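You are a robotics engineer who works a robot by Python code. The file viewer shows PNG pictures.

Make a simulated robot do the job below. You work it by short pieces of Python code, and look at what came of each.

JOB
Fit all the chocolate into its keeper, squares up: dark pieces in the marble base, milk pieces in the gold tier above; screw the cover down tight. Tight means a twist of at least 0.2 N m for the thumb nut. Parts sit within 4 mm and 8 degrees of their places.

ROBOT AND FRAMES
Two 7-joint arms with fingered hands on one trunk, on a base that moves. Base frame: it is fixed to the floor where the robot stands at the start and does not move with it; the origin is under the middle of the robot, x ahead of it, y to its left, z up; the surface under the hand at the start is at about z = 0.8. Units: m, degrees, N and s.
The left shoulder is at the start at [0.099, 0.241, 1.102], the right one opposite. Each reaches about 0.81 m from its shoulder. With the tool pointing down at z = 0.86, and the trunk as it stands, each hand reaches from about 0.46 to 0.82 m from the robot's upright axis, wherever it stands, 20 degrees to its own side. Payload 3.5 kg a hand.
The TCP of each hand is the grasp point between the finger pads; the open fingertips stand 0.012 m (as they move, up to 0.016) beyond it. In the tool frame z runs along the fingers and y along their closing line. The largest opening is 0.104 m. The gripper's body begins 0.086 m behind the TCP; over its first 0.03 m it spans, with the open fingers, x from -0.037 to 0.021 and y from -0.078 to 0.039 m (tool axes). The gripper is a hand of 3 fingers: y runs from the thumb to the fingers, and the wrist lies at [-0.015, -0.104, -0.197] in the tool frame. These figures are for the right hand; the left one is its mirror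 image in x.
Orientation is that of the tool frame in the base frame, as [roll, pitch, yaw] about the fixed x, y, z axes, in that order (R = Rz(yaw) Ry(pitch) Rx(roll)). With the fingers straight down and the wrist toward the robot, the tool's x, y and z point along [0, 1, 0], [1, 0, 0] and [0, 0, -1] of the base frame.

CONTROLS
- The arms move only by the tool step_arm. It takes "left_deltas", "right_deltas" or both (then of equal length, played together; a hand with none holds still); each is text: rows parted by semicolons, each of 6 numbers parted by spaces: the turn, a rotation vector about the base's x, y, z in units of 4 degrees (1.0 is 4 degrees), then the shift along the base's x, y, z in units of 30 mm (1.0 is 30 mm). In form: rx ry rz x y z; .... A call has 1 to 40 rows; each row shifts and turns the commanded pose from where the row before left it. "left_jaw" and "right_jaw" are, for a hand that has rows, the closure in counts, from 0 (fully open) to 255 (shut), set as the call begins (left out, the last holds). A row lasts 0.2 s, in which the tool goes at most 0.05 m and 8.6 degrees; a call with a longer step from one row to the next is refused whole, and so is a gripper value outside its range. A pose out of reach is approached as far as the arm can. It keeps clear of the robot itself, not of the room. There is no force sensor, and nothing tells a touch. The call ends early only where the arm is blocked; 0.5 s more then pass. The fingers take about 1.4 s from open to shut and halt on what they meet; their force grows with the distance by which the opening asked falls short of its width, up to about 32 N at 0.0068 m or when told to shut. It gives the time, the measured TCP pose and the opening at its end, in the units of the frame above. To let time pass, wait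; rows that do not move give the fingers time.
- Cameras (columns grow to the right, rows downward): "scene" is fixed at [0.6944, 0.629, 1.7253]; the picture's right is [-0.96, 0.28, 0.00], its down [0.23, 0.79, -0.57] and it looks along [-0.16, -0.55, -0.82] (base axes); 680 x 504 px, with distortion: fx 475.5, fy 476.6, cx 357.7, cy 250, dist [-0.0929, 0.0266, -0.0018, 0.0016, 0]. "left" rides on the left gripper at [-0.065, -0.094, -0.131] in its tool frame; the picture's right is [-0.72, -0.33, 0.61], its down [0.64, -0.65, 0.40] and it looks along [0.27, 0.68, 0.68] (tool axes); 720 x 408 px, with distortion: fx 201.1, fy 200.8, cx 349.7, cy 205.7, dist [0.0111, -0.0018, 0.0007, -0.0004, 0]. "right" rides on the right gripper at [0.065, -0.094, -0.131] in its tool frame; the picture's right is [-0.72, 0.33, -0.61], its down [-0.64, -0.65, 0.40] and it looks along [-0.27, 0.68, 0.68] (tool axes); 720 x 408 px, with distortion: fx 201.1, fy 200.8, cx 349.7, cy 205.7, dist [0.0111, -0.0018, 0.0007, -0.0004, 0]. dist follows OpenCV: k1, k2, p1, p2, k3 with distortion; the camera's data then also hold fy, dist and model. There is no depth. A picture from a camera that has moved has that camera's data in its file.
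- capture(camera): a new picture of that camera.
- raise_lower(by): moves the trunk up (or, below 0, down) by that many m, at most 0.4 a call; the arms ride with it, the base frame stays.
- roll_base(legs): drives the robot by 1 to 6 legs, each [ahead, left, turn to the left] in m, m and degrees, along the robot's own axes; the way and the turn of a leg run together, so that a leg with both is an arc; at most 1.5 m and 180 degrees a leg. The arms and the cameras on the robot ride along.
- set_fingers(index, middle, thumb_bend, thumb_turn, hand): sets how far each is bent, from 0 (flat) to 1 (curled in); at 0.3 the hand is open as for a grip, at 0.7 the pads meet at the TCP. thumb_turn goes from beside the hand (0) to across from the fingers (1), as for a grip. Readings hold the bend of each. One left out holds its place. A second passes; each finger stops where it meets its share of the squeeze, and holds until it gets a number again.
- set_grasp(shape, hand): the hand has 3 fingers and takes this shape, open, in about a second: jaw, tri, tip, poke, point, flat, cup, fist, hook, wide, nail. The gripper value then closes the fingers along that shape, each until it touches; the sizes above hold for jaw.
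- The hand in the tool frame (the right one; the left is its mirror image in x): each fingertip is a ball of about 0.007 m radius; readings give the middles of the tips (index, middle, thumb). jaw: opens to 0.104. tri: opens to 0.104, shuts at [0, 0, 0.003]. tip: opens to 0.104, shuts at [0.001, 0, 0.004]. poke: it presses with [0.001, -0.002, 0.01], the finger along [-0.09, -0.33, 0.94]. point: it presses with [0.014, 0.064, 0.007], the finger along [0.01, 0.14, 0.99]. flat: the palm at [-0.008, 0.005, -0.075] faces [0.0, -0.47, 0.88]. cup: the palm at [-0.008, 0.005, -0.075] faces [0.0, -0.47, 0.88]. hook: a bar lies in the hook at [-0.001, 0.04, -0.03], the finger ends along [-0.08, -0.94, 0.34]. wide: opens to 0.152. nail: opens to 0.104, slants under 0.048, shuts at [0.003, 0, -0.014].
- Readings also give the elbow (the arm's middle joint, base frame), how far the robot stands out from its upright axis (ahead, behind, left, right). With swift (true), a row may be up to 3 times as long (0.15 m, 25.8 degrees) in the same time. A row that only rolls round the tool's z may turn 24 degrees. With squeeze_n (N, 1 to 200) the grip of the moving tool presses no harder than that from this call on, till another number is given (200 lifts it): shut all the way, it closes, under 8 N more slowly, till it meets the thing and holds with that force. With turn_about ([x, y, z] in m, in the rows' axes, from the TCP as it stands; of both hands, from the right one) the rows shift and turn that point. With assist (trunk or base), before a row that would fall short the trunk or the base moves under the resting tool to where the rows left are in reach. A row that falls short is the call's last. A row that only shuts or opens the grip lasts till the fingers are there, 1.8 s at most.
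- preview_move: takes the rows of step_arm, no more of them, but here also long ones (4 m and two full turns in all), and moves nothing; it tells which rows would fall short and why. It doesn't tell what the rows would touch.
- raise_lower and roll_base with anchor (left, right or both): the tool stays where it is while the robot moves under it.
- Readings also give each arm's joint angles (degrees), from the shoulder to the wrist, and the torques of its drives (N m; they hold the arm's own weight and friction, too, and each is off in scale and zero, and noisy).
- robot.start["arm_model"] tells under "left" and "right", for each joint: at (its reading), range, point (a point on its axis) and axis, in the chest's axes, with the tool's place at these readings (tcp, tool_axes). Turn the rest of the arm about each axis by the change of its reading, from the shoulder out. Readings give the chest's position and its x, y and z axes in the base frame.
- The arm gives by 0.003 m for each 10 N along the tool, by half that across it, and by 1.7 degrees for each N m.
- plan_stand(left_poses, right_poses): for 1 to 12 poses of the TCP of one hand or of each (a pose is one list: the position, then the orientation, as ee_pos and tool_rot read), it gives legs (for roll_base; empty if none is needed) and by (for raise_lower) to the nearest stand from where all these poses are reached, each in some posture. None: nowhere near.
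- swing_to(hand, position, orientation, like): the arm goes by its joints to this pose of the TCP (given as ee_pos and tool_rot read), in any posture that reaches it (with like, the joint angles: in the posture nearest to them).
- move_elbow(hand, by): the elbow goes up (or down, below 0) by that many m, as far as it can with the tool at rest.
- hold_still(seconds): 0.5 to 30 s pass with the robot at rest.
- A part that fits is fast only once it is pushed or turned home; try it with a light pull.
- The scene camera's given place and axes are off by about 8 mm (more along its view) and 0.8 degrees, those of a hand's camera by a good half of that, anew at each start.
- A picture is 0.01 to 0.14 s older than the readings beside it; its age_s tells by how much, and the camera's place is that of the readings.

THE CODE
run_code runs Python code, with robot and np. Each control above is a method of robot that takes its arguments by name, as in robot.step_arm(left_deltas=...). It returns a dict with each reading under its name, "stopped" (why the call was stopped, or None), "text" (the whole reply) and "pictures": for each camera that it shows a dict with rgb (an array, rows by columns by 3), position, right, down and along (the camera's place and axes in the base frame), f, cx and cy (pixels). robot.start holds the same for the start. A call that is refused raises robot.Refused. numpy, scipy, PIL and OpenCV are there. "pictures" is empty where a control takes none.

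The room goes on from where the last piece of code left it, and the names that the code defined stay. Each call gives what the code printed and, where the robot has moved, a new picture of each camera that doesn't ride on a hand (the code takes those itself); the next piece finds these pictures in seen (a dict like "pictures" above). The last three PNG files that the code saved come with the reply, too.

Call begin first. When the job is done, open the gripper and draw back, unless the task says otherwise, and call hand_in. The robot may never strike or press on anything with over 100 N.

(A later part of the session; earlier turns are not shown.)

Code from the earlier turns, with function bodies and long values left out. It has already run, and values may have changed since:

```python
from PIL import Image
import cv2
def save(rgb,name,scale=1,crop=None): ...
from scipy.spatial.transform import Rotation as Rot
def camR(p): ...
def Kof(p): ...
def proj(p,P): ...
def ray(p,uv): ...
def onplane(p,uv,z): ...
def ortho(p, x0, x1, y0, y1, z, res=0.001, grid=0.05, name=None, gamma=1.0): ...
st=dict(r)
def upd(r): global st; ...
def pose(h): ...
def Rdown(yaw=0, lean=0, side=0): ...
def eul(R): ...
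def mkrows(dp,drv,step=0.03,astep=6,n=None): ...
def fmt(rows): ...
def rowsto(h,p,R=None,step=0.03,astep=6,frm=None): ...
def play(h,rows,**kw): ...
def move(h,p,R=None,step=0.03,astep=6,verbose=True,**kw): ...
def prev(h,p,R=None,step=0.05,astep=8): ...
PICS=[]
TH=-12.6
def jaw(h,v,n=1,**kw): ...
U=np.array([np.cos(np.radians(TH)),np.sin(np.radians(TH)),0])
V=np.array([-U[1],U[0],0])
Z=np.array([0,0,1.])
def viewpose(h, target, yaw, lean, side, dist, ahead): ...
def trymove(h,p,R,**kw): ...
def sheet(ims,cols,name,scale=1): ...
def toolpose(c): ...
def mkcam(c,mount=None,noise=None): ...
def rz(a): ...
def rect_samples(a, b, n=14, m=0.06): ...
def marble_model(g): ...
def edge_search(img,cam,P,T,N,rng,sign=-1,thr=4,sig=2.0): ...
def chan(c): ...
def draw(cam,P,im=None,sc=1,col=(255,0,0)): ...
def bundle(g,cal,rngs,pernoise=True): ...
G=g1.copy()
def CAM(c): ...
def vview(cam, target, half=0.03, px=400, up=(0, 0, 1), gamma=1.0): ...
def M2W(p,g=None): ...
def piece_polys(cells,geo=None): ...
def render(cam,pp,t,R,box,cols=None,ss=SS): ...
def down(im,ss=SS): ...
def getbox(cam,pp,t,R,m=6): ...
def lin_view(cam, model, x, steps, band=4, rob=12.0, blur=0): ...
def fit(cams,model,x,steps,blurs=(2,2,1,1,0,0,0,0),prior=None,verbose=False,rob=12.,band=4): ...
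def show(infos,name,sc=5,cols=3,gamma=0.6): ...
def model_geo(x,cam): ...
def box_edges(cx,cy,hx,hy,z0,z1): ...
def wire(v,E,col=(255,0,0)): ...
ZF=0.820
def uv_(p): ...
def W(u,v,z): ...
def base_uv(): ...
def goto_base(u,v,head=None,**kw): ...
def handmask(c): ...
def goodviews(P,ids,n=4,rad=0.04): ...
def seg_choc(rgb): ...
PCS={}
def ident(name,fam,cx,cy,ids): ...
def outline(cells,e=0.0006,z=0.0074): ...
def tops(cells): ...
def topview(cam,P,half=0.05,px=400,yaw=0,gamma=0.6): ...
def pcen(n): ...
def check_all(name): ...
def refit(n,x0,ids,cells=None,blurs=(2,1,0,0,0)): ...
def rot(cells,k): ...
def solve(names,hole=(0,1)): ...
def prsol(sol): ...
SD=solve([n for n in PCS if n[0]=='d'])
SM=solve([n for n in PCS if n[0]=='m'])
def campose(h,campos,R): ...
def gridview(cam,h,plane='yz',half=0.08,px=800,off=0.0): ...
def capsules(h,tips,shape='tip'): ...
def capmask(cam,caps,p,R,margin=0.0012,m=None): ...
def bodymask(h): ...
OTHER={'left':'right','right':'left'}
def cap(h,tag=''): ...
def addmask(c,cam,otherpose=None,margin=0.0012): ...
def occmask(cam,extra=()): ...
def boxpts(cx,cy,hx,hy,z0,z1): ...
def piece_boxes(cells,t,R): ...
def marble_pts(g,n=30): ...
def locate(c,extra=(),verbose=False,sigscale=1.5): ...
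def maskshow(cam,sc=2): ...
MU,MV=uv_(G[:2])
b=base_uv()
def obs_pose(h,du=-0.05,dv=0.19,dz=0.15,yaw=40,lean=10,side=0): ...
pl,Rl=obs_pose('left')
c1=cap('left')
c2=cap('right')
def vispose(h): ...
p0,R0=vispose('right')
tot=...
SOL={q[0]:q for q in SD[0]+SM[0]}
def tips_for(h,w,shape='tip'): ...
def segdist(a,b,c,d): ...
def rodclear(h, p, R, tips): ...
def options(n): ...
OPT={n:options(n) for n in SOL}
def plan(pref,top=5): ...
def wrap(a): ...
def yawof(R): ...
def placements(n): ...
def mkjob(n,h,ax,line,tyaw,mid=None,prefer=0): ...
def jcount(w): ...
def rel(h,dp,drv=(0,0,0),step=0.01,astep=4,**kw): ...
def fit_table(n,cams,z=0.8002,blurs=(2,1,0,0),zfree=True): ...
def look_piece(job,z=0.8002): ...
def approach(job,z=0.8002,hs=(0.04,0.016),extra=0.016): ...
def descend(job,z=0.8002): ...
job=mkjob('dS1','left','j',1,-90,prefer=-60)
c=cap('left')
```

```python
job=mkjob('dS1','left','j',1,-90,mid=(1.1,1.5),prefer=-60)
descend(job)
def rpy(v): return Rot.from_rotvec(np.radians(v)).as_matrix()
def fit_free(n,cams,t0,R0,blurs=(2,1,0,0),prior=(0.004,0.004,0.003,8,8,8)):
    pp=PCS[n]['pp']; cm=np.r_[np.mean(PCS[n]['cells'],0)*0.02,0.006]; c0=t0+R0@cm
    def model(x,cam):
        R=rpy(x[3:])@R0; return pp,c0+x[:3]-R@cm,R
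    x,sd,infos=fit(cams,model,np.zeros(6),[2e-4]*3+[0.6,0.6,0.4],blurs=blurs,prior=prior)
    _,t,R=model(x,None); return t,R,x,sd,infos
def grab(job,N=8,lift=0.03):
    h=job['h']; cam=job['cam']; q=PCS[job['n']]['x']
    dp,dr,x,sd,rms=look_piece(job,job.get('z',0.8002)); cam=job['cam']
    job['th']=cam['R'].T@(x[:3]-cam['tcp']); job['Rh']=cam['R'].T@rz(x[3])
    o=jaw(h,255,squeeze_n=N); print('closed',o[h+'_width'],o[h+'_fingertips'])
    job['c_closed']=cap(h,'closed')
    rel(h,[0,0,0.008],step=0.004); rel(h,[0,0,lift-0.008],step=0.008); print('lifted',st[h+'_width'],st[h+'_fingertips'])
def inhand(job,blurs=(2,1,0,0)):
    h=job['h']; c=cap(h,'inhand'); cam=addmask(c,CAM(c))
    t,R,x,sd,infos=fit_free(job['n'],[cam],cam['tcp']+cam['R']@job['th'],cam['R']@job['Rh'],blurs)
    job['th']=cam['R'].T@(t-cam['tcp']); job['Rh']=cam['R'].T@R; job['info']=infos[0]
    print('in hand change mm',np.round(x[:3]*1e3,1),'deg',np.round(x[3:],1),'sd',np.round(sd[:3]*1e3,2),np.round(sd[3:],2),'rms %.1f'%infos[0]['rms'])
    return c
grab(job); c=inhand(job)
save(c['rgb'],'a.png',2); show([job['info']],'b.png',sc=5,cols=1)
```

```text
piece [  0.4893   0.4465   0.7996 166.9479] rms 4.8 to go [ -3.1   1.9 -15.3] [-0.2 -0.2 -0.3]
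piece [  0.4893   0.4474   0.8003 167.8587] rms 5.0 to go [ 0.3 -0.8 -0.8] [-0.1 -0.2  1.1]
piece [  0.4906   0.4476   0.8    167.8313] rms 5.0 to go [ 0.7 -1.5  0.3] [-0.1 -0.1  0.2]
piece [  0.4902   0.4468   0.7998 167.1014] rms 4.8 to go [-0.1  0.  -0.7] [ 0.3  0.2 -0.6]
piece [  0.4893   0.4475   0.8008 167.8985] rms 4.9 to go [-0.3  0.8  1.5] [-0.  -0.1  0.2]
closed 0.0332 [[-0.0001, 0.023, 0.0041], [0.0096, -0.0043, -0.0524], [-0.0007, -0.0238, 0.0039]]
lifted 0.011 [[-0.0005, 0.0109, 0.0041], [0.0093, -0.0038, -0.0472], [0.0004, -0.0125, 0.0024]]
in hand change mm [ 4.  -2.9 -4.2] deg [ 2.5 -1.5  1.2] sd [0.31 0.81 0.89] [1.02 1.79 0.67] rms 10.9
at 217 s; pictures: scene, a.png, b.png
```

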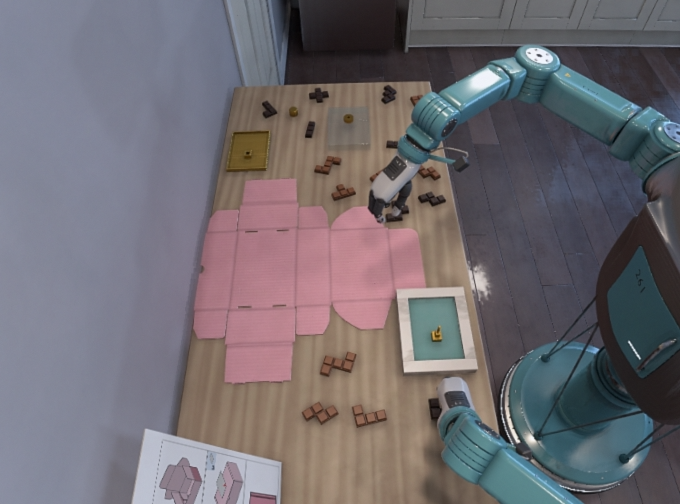

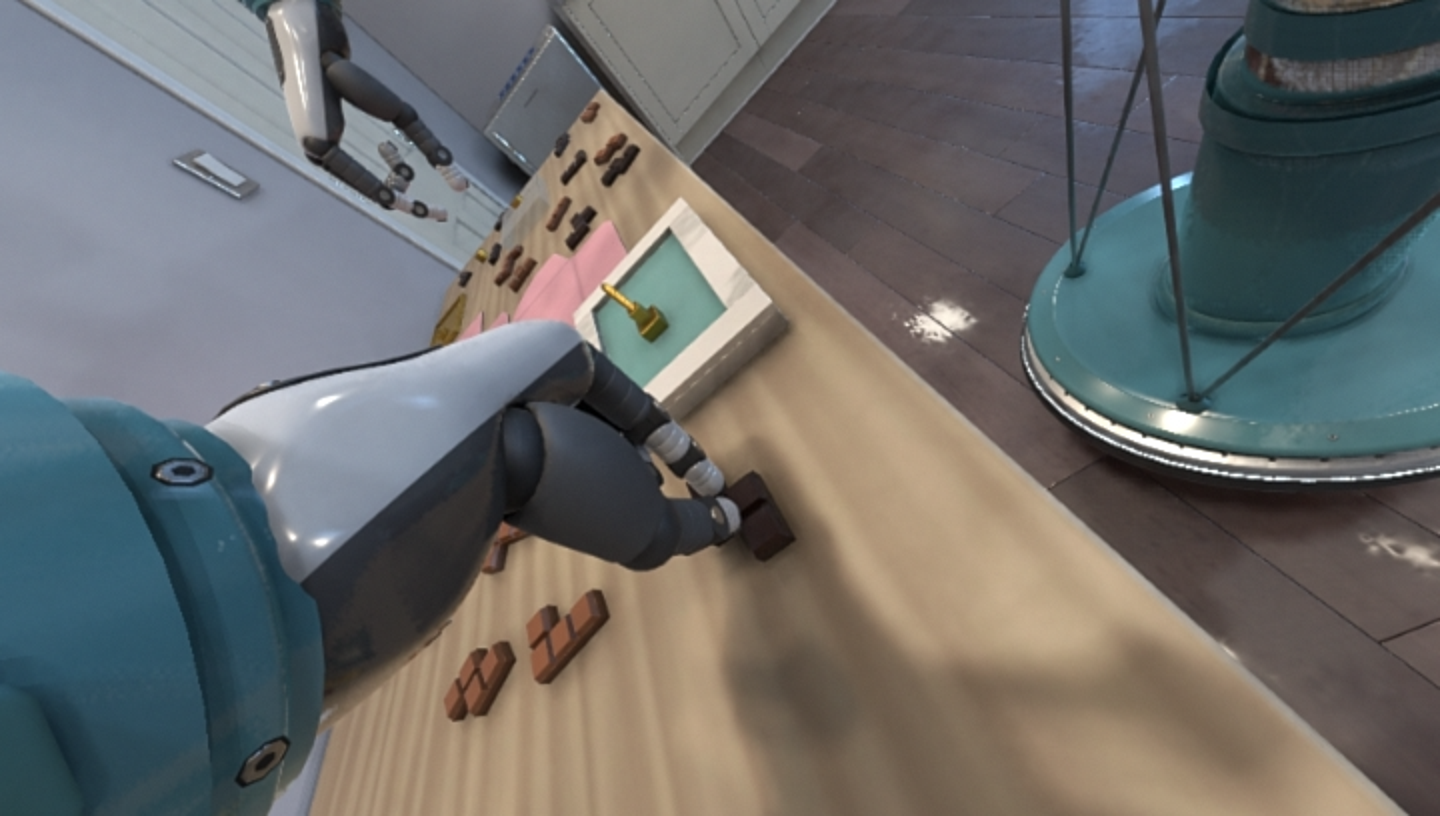

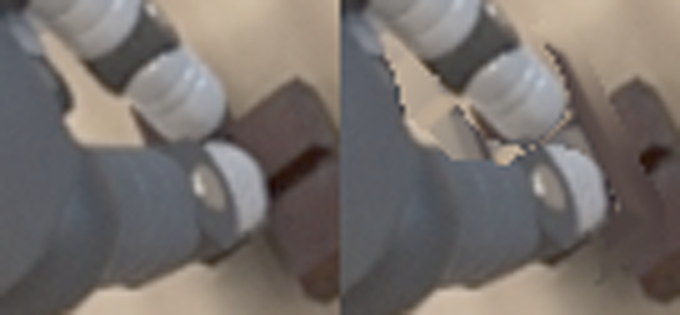

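```python
cc=job['c_closed']; cam=addmask(cc,CAM(cc))
x,sd,infos=fit_table('dS1',[cam]); print(x,infos[0]['rms'], cam['tcp'], cc['tcp'])
v=vview(cam,cam['tcp'],0.04,800,gamma=0.6)
wire(v,tops(PCS['dS1']['cells'])@rz(x[3]).T+x[:3],(0,255,0))
for t in cc['tips'][[0,2]]:
    P=cam['tcp']+cam['R']@t; u=proj(v,P); rr=0.007/np.linalg.norm(P-cam['position'])*v['f']; cv2.circle(v['rgb'],(int(u[0]),int(u[1])),int(rr),(255,0,0),1); print(P)
c0=job['cam']; v0=vview(c0,c0['tcp'],0.04,800,gamma=0.6)
sheet([v0['rgb'],v['rgb']],2,'a.png')
jaw('left',jcount(0.054)); c=cap('left'); cam=addmask(c,CAM(c)); x,sd,infos=fit_table('dS1',[cam]); print(x,infos[0]['rms'])
```

```text
[  0.4894   0.448    0.8004 167.4342] 4.162007436514378 [0.474  0.4598 0.8132] [0.4742 0.4598 0.8134]
[0.4691 0.4374 0.809 ]
[0.4784 0.4832 0.8093]
[  0.4893   0.4475   0.7999 167.2065] 4.730974124168325
at 218 s; pictures: scene, a.png
```

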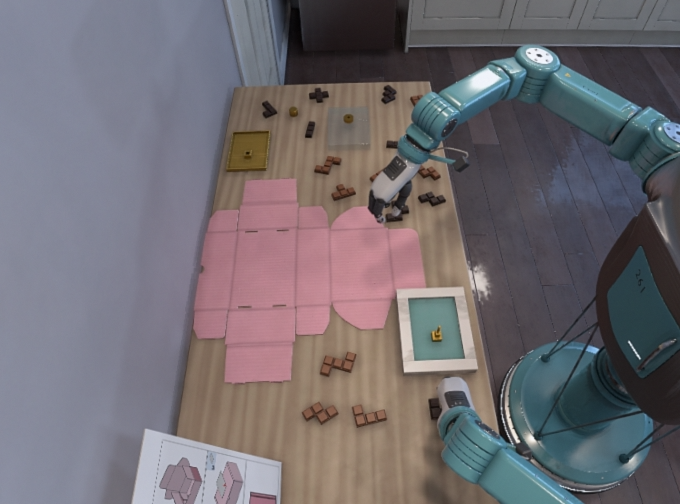

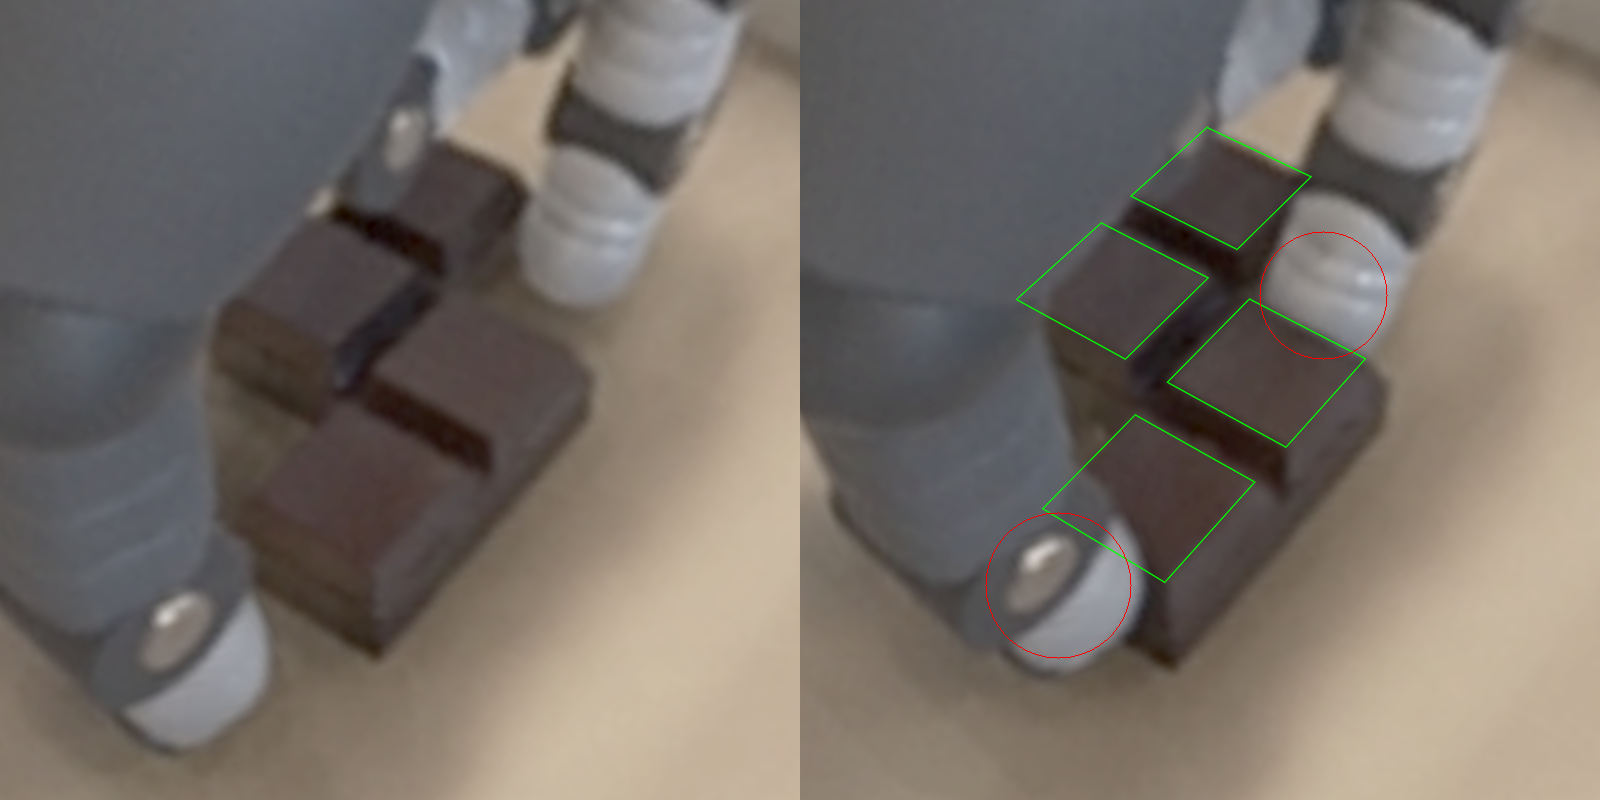

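```python
job['hb']=0.0078
descend(job)
def close(job,N=8,rows=1):
    h=job['h']
    dp,dr,x,sd,rms=look_piece(job,job.get('z',0.8002)); cam=job['cam']
    job['th']=cam['R'].T@(x[:3]-cam['tcp']); job['Rh']=cam['R'].T@rz(x[3])
    o=jaw(h,255,n=rows,squeeze_n=N); print('closed',o[h+'_width'],o[h+'_fingertips'],'tcp z above table',cam['tcp'][2]-x[2])
close(job,5)
inhand(job,(1,0,0))
upd(robot.hold_still(seconds=1)); print(st['left_width'],st['left_fingertips']); inhand(job,(1,0,0))
for k in range(4):
    rel('left',[0,0,0.002]); print(st['left_ee_pos'][2],st['left_width'],st['left_fingertips']); c=inhand(job,(1,1,0,0))
save(c['rgb'],'a.png',2); show([job['info']],'b.png',sc=5,cols=1)
```

```text
piece [  0.4893   0.4475   0.8    167.2108] rms 5.0 to go [ -0.3   0.8 -31.8] [-0.1 -0.1 -0.5]
piece [  0.4898   0.4479   0.7995 167.5278] rms 4.6 to go [ 0.1 -0.  -1.7] [-0.  -0.2  0.4]
piece [  0.4893   0.448    0.8002 167.7218] rms 4.9 to go [-0.3  0.8 -0.5] [0.2 0.4 0.5]
closed 0.045 [[-0.0004, 0.0302, 0.0044], [0.0093, -0.0038, -0.0472], [-0.0003, -0.0304, 0.0028]] tcp z above table 0.011523854710656312
in hand change mm [0.  1.5 0.4] deg [ 0.9 -0.2  0.1] sd [0.13 0.34 0.4 ] [0.31 0.64 0.22] rms 4.7
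0.0357 [[0.0001, 0.0242, 0.0043], [0.0089, -0.0041, -0.0495], [-0.0006, -0.026, 0.0033]]
in hand change mm [-0.2 -2.1 -0.4] deg [-1.2  0.4 -0.1] sd [0.15 0.35 0.37] [0.35 0.66 0.26] rms 4.8
0.8126 0.0341 [[0.0001, 0.0242, 0.0043], [0.0091, -0.0034, -0.0556], [-0.0006, -0.026, 0.0033]]
in hand change mm [-0.2  0.3 -0. ] deg [ 0.6 -1.   0. ] sd [0.12 0.31 0.34] [0.29 0.56 0.24] rms 4.4
0.8123 0.034 [[0.0001, 0.0242, 0.0043], [0.0093, -0.0031, -0.0575], [-0.0006, -0.026, 0.0033]]
in hand change mm [-0.1  1.   0.8] deg [0.2 0.6 0. ] sd [0.18 0.45 0.52] [0.38 0.57 0.23] rms 4.2
0.8153 0.034 [[0.0001, 0.0242, 0.0043], [0.0093, -0.0031, -0.0575], [-0.0006, -0.026, 0.0033]]
in hand change mm [-0.2  1.6  1.9] deg [ 1.3 -1.4  0.2] sd [0.12 0.32 0.39] [0.29 0.66 0.27] rms 4.5
0.8171 0.034 [[0.0001, 0.0242, 0.0043], [0.0093, -0.0031, -0.0575], [-0.0006, -0.026, 0.0033]]
in hand change mm [0.  0.5 0.7] deg [ 0.5 -0.5 -0.1] sd [0.16 0.41 0.44] [0.48 0.71 0.28] rms 4.6
at 224 s; pictures: scene, a.png, b.png
```

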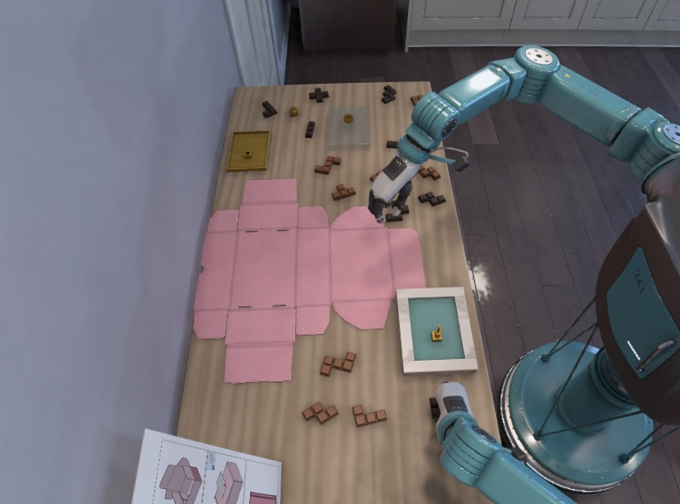

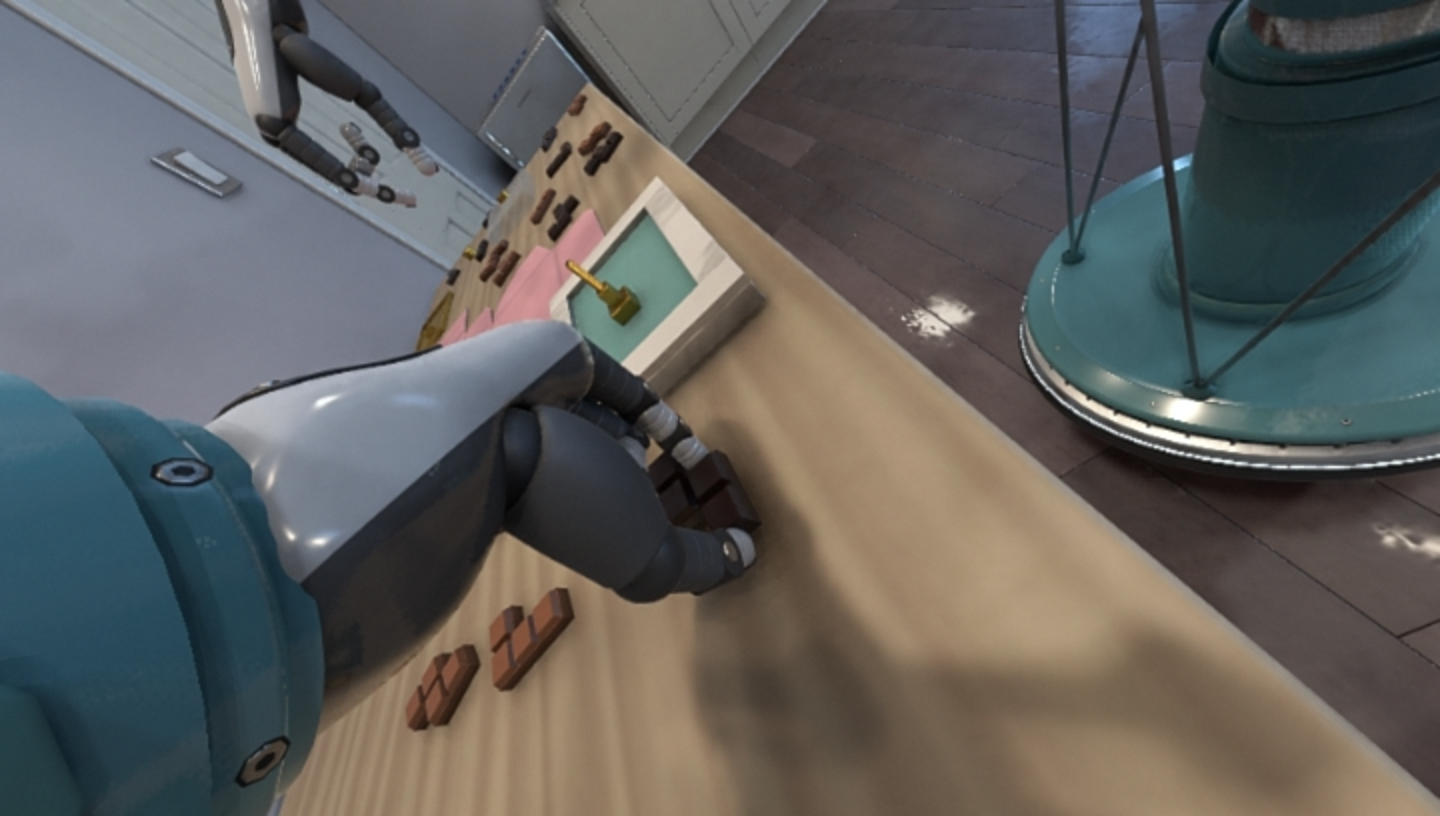

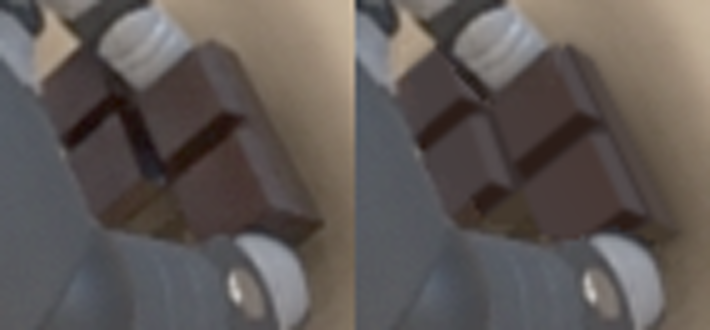

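```python
rel('left',[0,0,0.012],step=0.004); print(st['left_width'])
rel('left',[0,0,0.085],step=0.012); print(st['left_width'],st['left_ee_pos'])
if st['left_width']>0.03:
    goto_base(-0.17,0.36)
    pr,Rr=obs_pose('right',dv=0.20,dz=0.15,yaw=45,lean=12)
    trymove('right',pr,Rr)
    move('left',W(MU+0.02,MV-0.035,0.905),Rdown(G[3]-90),step=0.015)
    move('left',W(MU+0.02,MV-0.045,0.865),Rdown(G[3]-90),step=0.01)
    print(st['left_width'])
    c1=cap('left'); c2=cap('right')
    Image.fromarray(np.vstack([maskshow(addmask(c1,CAM(c1))),maskshow(addmask(c2,CAM(c2)))])).save('a.png')
```

```text
0.0339
0.0332 [0.4744, 0.4617, 0.915]
base [-0.1678  0.3608] -12.7
left at [0.4417 0.249  0.9043] err mm [-1.7  1.3 -0.7] deg [ 0.1  -0.02 -0.35]
left at [0.4438 0.2352 0.8649] err mm [ 2.6 -2.7 -0.1] deg [ 0.1  -0.02  0.15]
0.0325
at 233 s; pictures: scene, a.png
```

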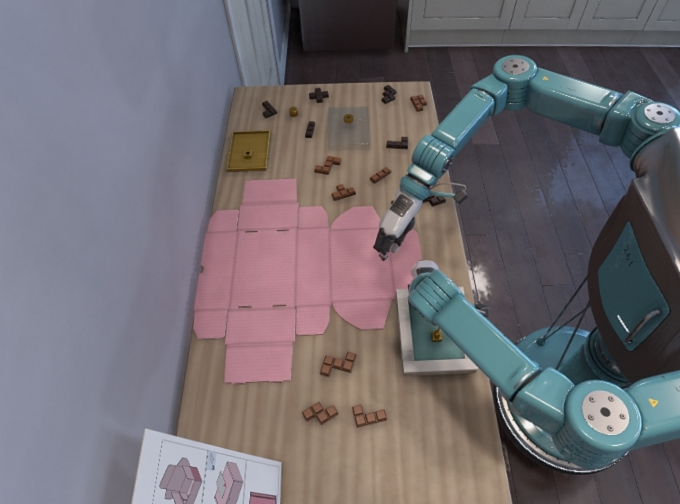

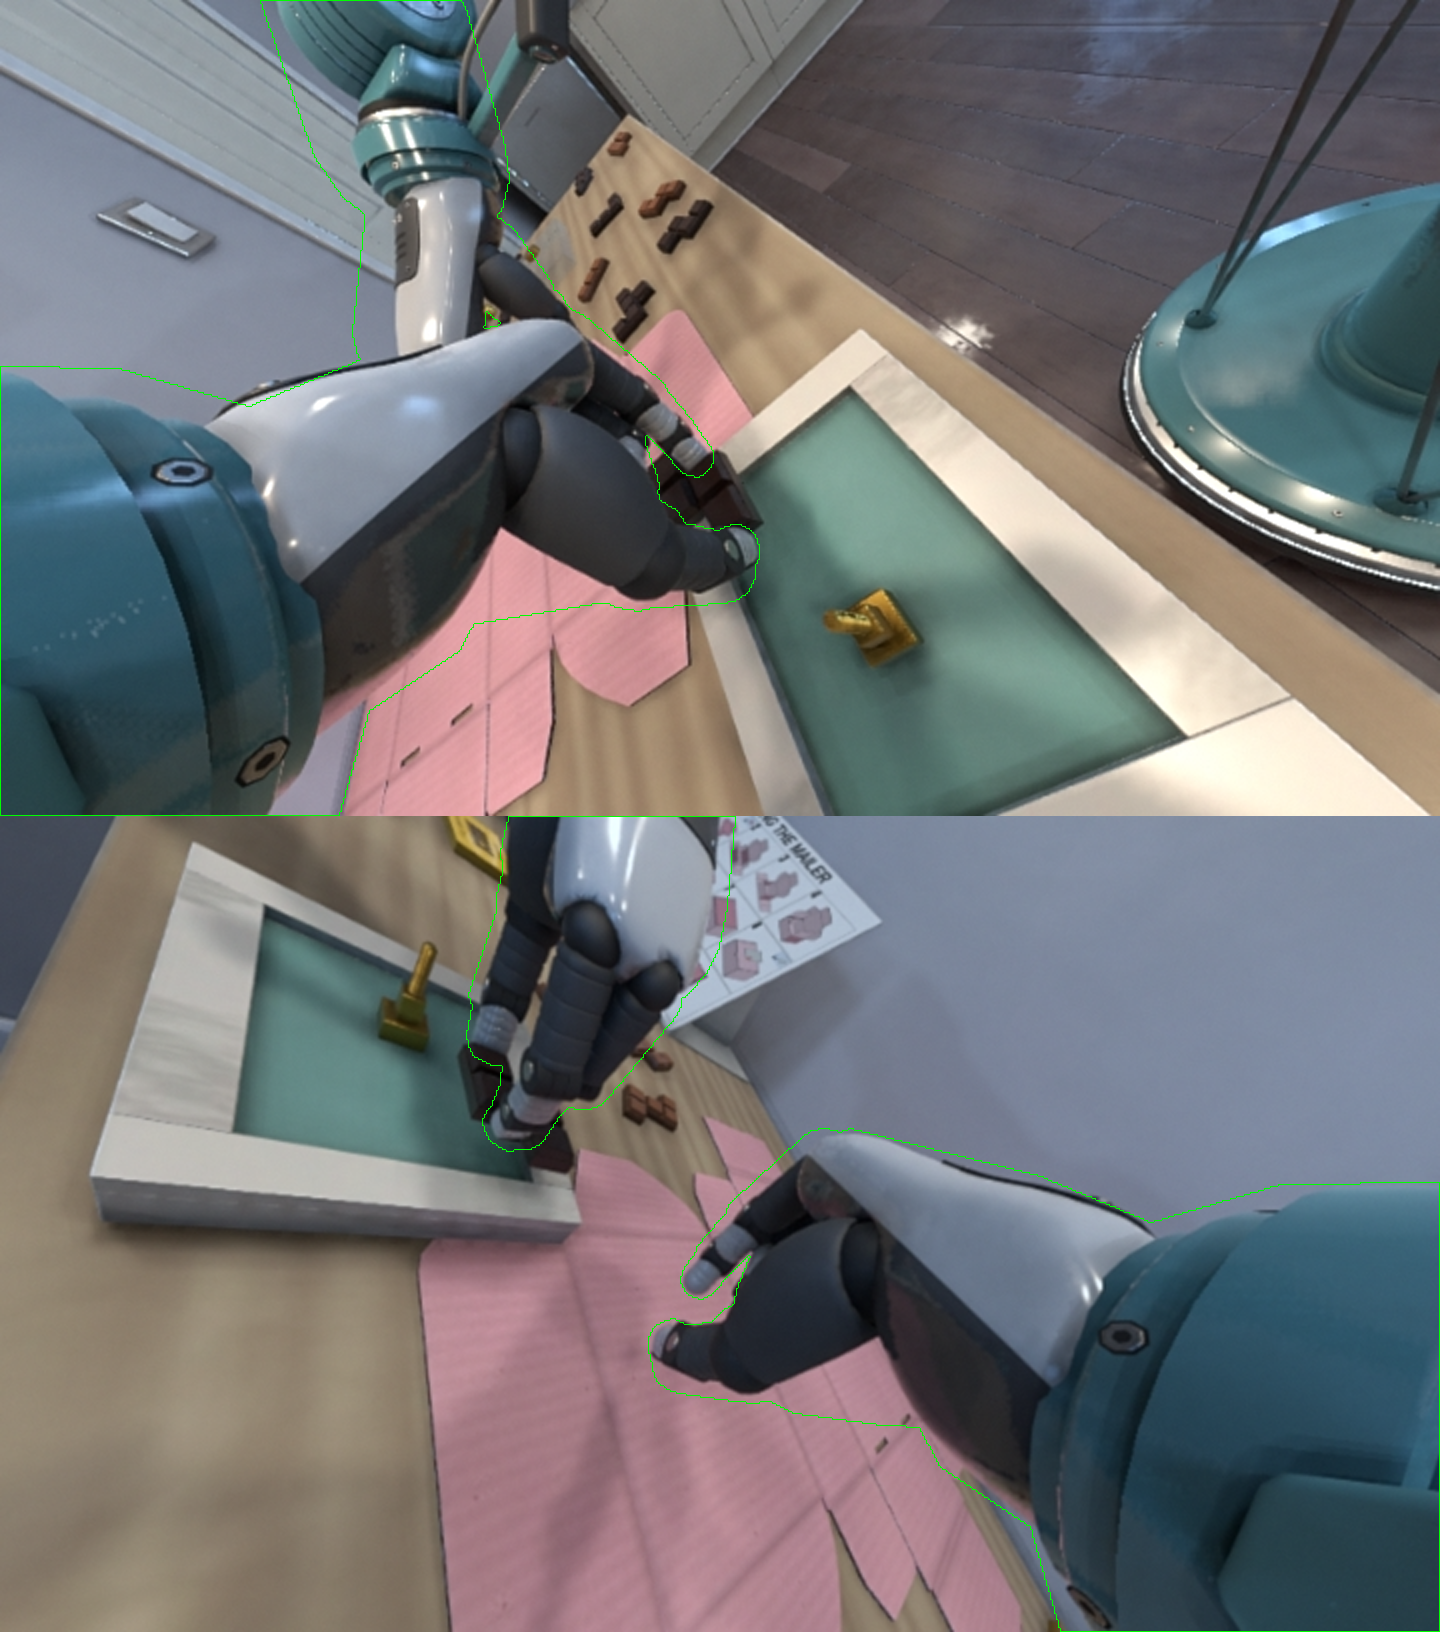

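```python
def both(job,c1,c2,blurs=(2,1,0,0,0),verbose=True,prior=(0.003,0.003,0.003,6,6,6)):
    # c1: own camera, c2: observer
    cam=CAM(c1); t0=cam['tcp']+cam['R']@job['th']; R0=cam['R']@job['Rh']
    ex=piece_boxes(PCS[job['n']]['cells'],t0,R0)
    locate(c1,ex,verbose); cam1=addmask(c1,CAM(c1)); cams=[cam1]
    if c2 is not None:
        locate(c2,ex,verbose); cams.append(addmask(c2,CAM(c2),(cam1['tcp'],cam1['R'])))
    t0=cam1['tcp']+cam1['R']@job['th']; R0=cam1['R']@job['Rh']
    t,R,x,sd,infos=fit_free(job['n'],cams,t0,R0,blurs,prior)
    if verbose: print('change mm',np.round(x[:3]*1e3,1),'deg',np.round(x[3:],1),'sd',np.round(sd[:3]*1e3,2),np.round(sd[3:],2),'rms',[round(i['rms'],1) if i else None for i in infos])
    return t,R,cams,infos
def wireview(cams,n,t,R,half=0.045,px=700,gamma=0.55):
    cells=PCS[n]['cells']; cm=t+R@np.r_[np.mean(cells,0)*0.02,0.006]; ims=[]
    pp=PCS[n]['pp']; Vv=pp[2][pp[0]==0]
    for cam in cams:
        v=vview(cam,cm,half,px,gamma=gamma)
        wire(v,tops(cells)@R.T+t,(0,255,0)); wire(v,Vv[:,0:2]@R.T+t,(255,255,0)); ims.append(v['rgb'])
    return ims
t,R,cams,infos=both(job,c1,c2)
print('tilt',Rot.from_matrix(R@rz(-Rot.from_matrix(R).as_euler('ZYX',degrees=True)[0])).as_rotvec(degrees=True))
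for tp in c1['tips'][[0,2]]: print('tip in piece frame',R.T@(cams[0]['tcp']+cams[0]['R']@tp-t))
sheet(wireview(cams,'dS1',t,R),2,'a.png'); show(infos,'b.png',sc=5,cols=1)
print(c1['tips'])
```

```text
left loc n 139 med 0.06 nz [ 0.91  0.01 -0.02] [ 0.07 -0.06  0.05] sd [0.09 0.09 0.09]
right loc n 166 med 0.08 nz [-0.26  0.06 -0.14] [ 0.05  0.02 -0.03] sd [0.11 0.15 0.27]
change mm [ 0.3 -2.7 -4. ] deg [-3.6  5.   0.4] sd [0.04 0.05 0.06] [0.19 0.31 0.11] rms [6.3, 6.1]
tilt [-1.0611  3.149   0.043 ]
tip in piece frame [0.0175 0.015  0.0072]
tip in piece frame [ 0.0177 -0.0353  0.0104]
[[ 0.0001  0.0242  0.0043]
 [ 0.0093 -0.0031 -0.0575]
 [-0.0009 -0.0261  0.0027]]
at 233 s; pictures: a.png, b.png
```

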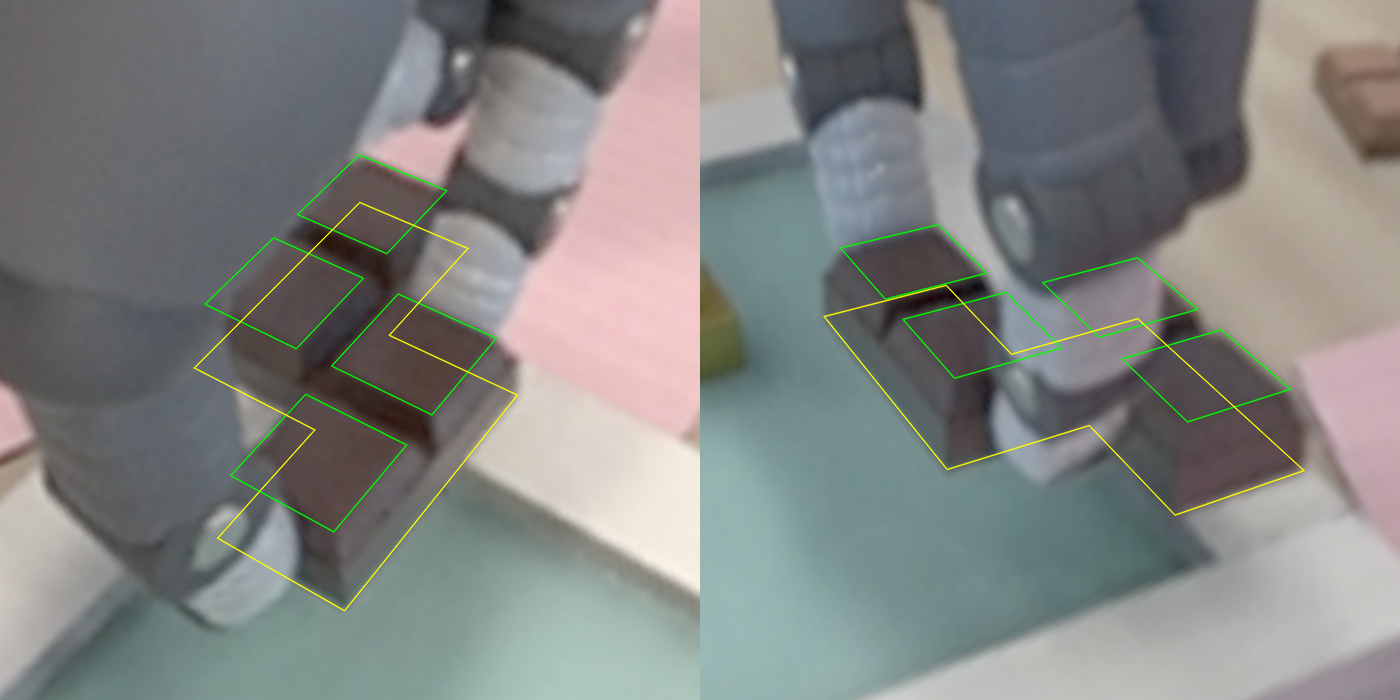

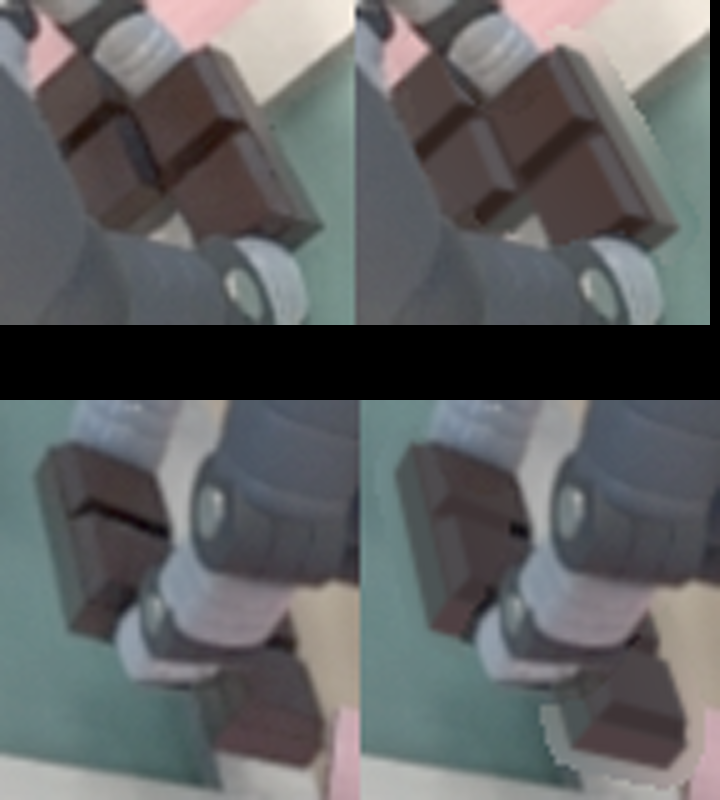

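```python
def sethand(job,t,R,cam,a=1.0):
    th=cam['R'].T@(t-cam['tcp']); Rh=cam['R'].T@R
    job['th']=(1-a)*job['th']+a*th; job['Rh']=Rot.from_matrix([job['Rh'],Rh]).mean([1-a,a]).as_matrix()
sethand(job,t,R,cams[0])
TRAY=dict(g=G,zf=ZF)
def goal(job,dz=0,bias=(0,0)):
    g=TRAY['g']; t=M2W([job['d'][0]*0.02+bias[0],job['d'][1]*0.02+bias[1],TRAY['zf']+dz],g)
    return t,rz(g[3]+90*job['k'])
def perr(job,t,R,dz=0,bias=(0,0)):
    tg,Rg=goal(job,dz,bias); cm=np.r_[np.mean(PCS[job['n']]['cells'],0)*0.02,0]; Rt=rz(TRAY['g'][3])
    e=Rt.T@((t+R@cm)-(tg+Rg@cm)); a=Rt.T@Rot.from_matrix(R@Rg.T).as_rotvec(degrees=True)
    return e,a
def toolgoal(job,dz,bias=(0,0)):
    tg,Rg=goal(job,dz,bias); R=Rg@job['Rh'].T
    return tg-R@job['th'],R
def state(job,obs=False,a=0.5,verbose=True):
    h=job['h']; c1=cap(h,'place')
    if obs:
        c2=cap(OTHER[h],'place'); t,R,cams,infos=both(job,c1,c2,blurs=(1,0,0,0),verbose=False)
        e0,a0=perr(job,cams[0]['tcp']+cams[0]['R']@job['th'],cams[0]['R']@job['Rh']); e1,a1=perr(job,t,R)
        if verbose: print('  kept',np.round(e0*1e3,1),np.round(a0,1),' seen',np.round(e1*1e3,1),np.round(a1,1),'rms',[round(i['rms'],1) if i else None for i in infos],'w',st[h+'_width'])
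        if a: sethand(job,t,R,cams[0],a)
        job['cams']=cams; job['infos']=infos; job['seen']=(t,R); cam=cams[0]
    else:
        cam=CAM(c1); locate(c1,piece_boxes(PCS[job['n']]['cells'],cam['tcp']+cam['R']@job['th'],cam['R']@job['Rh'])); cam=CAM(c1)
    job['cam']=cam
    return cam['tcp']+cam['R']@job['th'],cam['R']@job['Rh']
def stepto(job,dz,bias=(0,0),gain=1.0,step=0.006):
    cam=job['cam']; p,R=toolgoal(job,dz,bias)
    return rel(job['h'],(p-cam['tcp'])*gain,Rot.from_matrix(R@cam['R'].T).as_rotvec(degrees=True)*gain,step=step)
job['cam']=cams[0]
stepto(job,0.032,(0.004,0),step=0.012); state(job,True)
stepto(job,0.016,(0.001,0)); state(job,True)
sheet(wireview(job['cams'],job['n'],*job['seen']),2,'a.png')
```

```text
kept [ 2.1  0.6 31.2] [-0.5  0.2 -0.2]  seen [ 2.7  1.3 31.7] [ 0.9  4.8 -0.7] rms [15.1, 11.7] w 0.029
  kept [ 2.1  1.2 17. ] [ 0.1 -0.1  0.1]  seen [ 2.1  1.2 16.7] [-0.3  3.4 -0.5] rms [9.3, 10.6] w 0.0
at 237 s; pictures: scene, a.png
```

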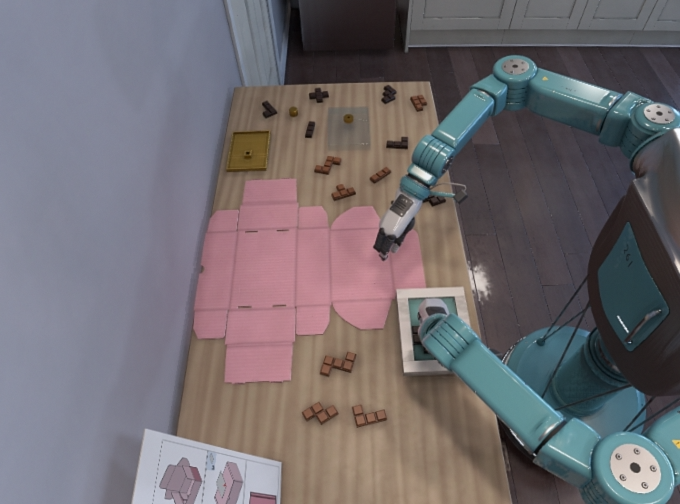

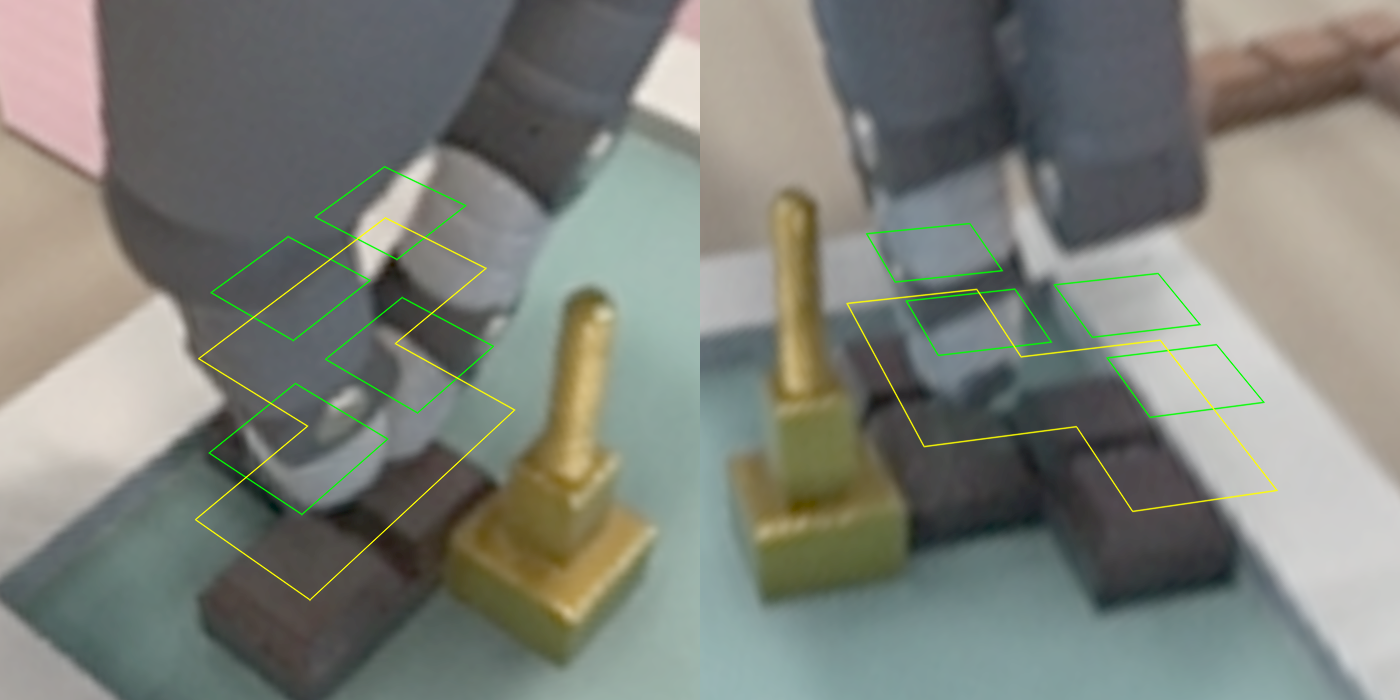

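```python
rel('left',[0,0,0.06],step=0.015)
move('left',W(MU+0.07,MV-0.03,0.91),Rdown(G[3]-45))
PLACED={}
def fit_tray(n,cs,t0,R0,others=True,blurs=(2,1,0,0),verbose=True,prior=(0.004,0.004,0.002,4,4,8)):
    cams=[]
    for c in cs:
        ex=sum([piece_boxes(PCS[m]['cells'],*PLACED[m]) for m in PLACED if m!=n],[])+piece_boxes(PCS[n]['cells'],t0,R0)
        locate(c,ex); cam=addmask(c,CAM(c)); cam['mask']|=cv2.dilate(occmask(cam),np.ones((3,3),np.uint8))>0; cams.append(cam)
    t,R,x,sd,infos=fit_free(n,cams,t0,R0,blurs,prior)
    return t,R,cams,infos
c1=cap('left'); c2=cap('right')
t,R,cams,infos=fit_tray('dS1',[c1,c2],*goal(job))
e,a=perr(job,t,R); print(np.round(e*1e3,1),np.round(a,1),[i['rms'] for i in infos])
sheet(wireview(cams,'dS1',t,R),2,'a.png')
for c in PICS[-14:]: print(c['id'],c['cam'],c['tag'],c['tips'].tolist())
```

```text
left at [0.4919 0.2433 0.9107] err mm [-1.4  1.6  0.7] deg [0.12 0.19 0.14]
[-1.1  2.8  0.6] [1.5 0.2 0.6] [7.0551533566175015, 6.694993702371789]
115 left inhand [[-0.0004, 0.0302, 0.0044], [0.0093, -0.0038, -0.0472], [-0.0003, -0.0304, 0.0028]]
116 left inhand [[0.0001, 0.0242, 0.0043], [0.0089, -0.0041, -0.0495], [-0.0006, -0.026, 0.0033]]
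117 left inhand [[0.0001, 0.0242, 0.0043], [0.0091, -0.0034, -0.0556], [-0.0006, -0.026, 0.0033]]
118 left inhand [[0.0001, 0.0242, 0.0043], [0.0093, -0.0031, -0.0575], [-0.0006, -0.026, 0.0033]]
119 left inhand [[0.0001, 0.0242, 0.0043], [0.0093, -0.0031, -0.0575], [-0.0006, -0.026, 0.0033]]
120 left inhand [[0.0001, 0.0242, 0.0043], [0.0093, -0.0031, -0.0575], [-0.0006, -0.026, 0.0033]]
121 left  [[0.0001, 0.0242, 0.0043], [0.0093, -0.0031, -0.0575], [-0.0009, -0.0261, 0.0027]]
122 right  [[-0.0001, 0.0177, 0.0038], [-0.0087, -0.0038, -0.0459], [0.0008, -0.0181, 0.0025]]
123 left place [[-0.0016, 0.0184, 0.003], [0.0093, -0.0031, -0.0575], [-0.0012, -0.02, 0.0015]]
124 right place [[-0.0001, 0.0177, 0.0038], [-0.0087, -0.0038, -0.0459], [0.0008, -0.0181, 0.0025]]
125 left place [[-0.0018, 0.0041, 0.0035], [0.0086, -0.0043, -0.0523], [-0.0003, -0.0078, 0.0037]]
126 right place [[-0.0001, 0.0177, 0.0038], [-0.0087, -0.0038, -0.0459], [0.0008, -0.0181, 0.0025]]
127 left  [[-0.0014, 0.005, 0.0046], [0.0086, -0.0026, -0.0571], [0.0014, -0.0046, 0.0029]]
128 right  [[-0.0001, 0.0177, 0.0038], [-0.0087, -0.0038, -0.0459], [0.0008, -0.0181, 0.0025]]
at 241 s; pictures: scene, a.png
```

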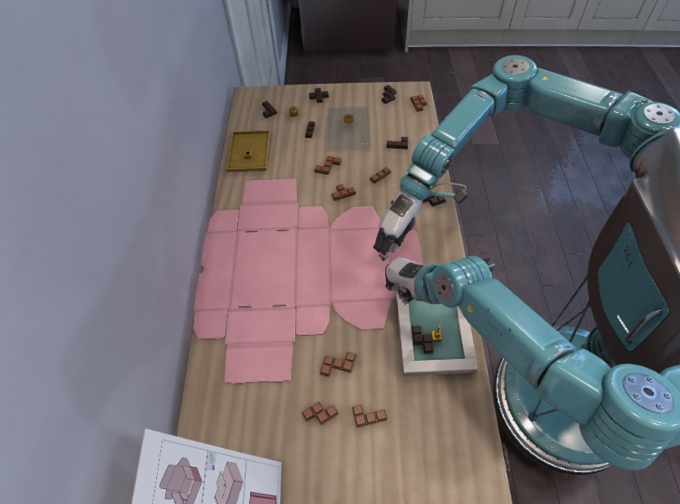

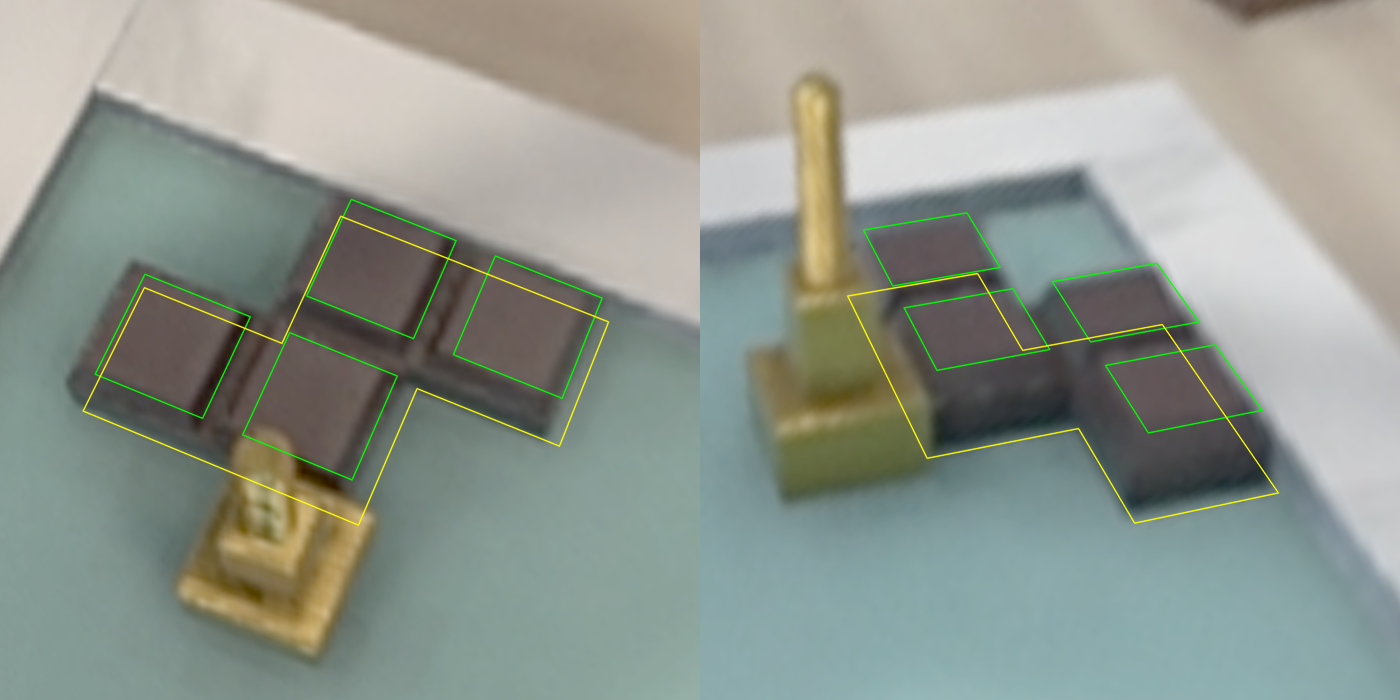

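```python
t,R,cams,infos=fit_tray('dS1',[c1,c2],t,R,blurs=(2,2,1,1,0,0,0,0))
e,a=perr(job,t,R); print(np.round(e*1e3,1),np.round(a,1),[i['rms'] for i in infos])
PLACED['dS1']=(t,R); JOBS={'dS1':job}
sheet(wireview(cams,'dS1',t,R),2,'a.png')
def park(h,z=1.0):
    b=base_uv(); sg=1 if h=='left' else -1
    p,R=pose(h)
    if p[2]<0.93: move(h,[p[0],p[1],0.94],None,verbose=False,step=0.02)
    move(h,W(b[0]+0.56,b[1]+sg*0.24,z),Rdown(TH-sg*15),verbose=False)
park('left'); park('right')
goto_base(-0.05,-0.13)
job=mkjob('dI','right','i',-1,0); job['hb']=0.0078; print(job)
approach(job)
pc=pcen('dI'); Rl=Rdown(TH-50,25,0)
pl=campose('left',pc+0.15*V-0.0*U+0.115*Z,Rl); print(uv_(pl),pl)
trymove('left',pl+0.05*Z,Rl); trymove('left',pl,Rl)
c2=cap('left'); save(c2['rgb'],'b.png',2)
```

```text
[-0.3  4.6 -0.5] [ 0.4 -1.6 -0.4] [5.2036620369685735, 6.391479191765279]
right at [0.4065 0.0347 1.0018] err mm [-2.5  2.7  1.8] deg [ 0.4  -0.08  0.1 ]
base [-0.05   -0.1188] -12.1
{'n': 'dI', 'h': 'right', 'k': 1, 'd': (-2, -2), 'gl': array([0.02, 0.  , 0.  ]), 'gy': -90, 'pickyaw': np.float64(-10.61389655060097), 'w': 0.018000000000000002, 'tyaw': 0, 'hb': 0.0078}
piece [ 0.5343 -0.4076  0.7995 66.8692] rms 4.5 to go [ -1.6   0.5 -74.2] [0.1 0.1 0.1]
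piece [ 0.5338 -0.4082  0.8003 66.9013] rms 4.6 to go [  0.   -1.2 -39.3] [-0.  -0.4 -0.4]
[ 0.7538 -0.1781] [ 0.6968 -0.3383  0.836 ]
skip [ 0.697 -0.338  0.886] left hand would fall short: row 8, 9 (row 8: the arm is stretched; short by 0.014 m and 2.0 degrees; the last pose is in reach with the trunk moved by -0.15 m; with assist the robot looks for a place 
skip [ 0.697 -0.338  0.836] left hand would fall short: row 8, 9 (row 8: the arm is stretched; short by 0.022 m and 2.0 degrees; the last pose is in reach with the trunk moved by -0.15 m; with assist the robot looks for a place
at 254 s; pictures: scene, a.png, b.png
```

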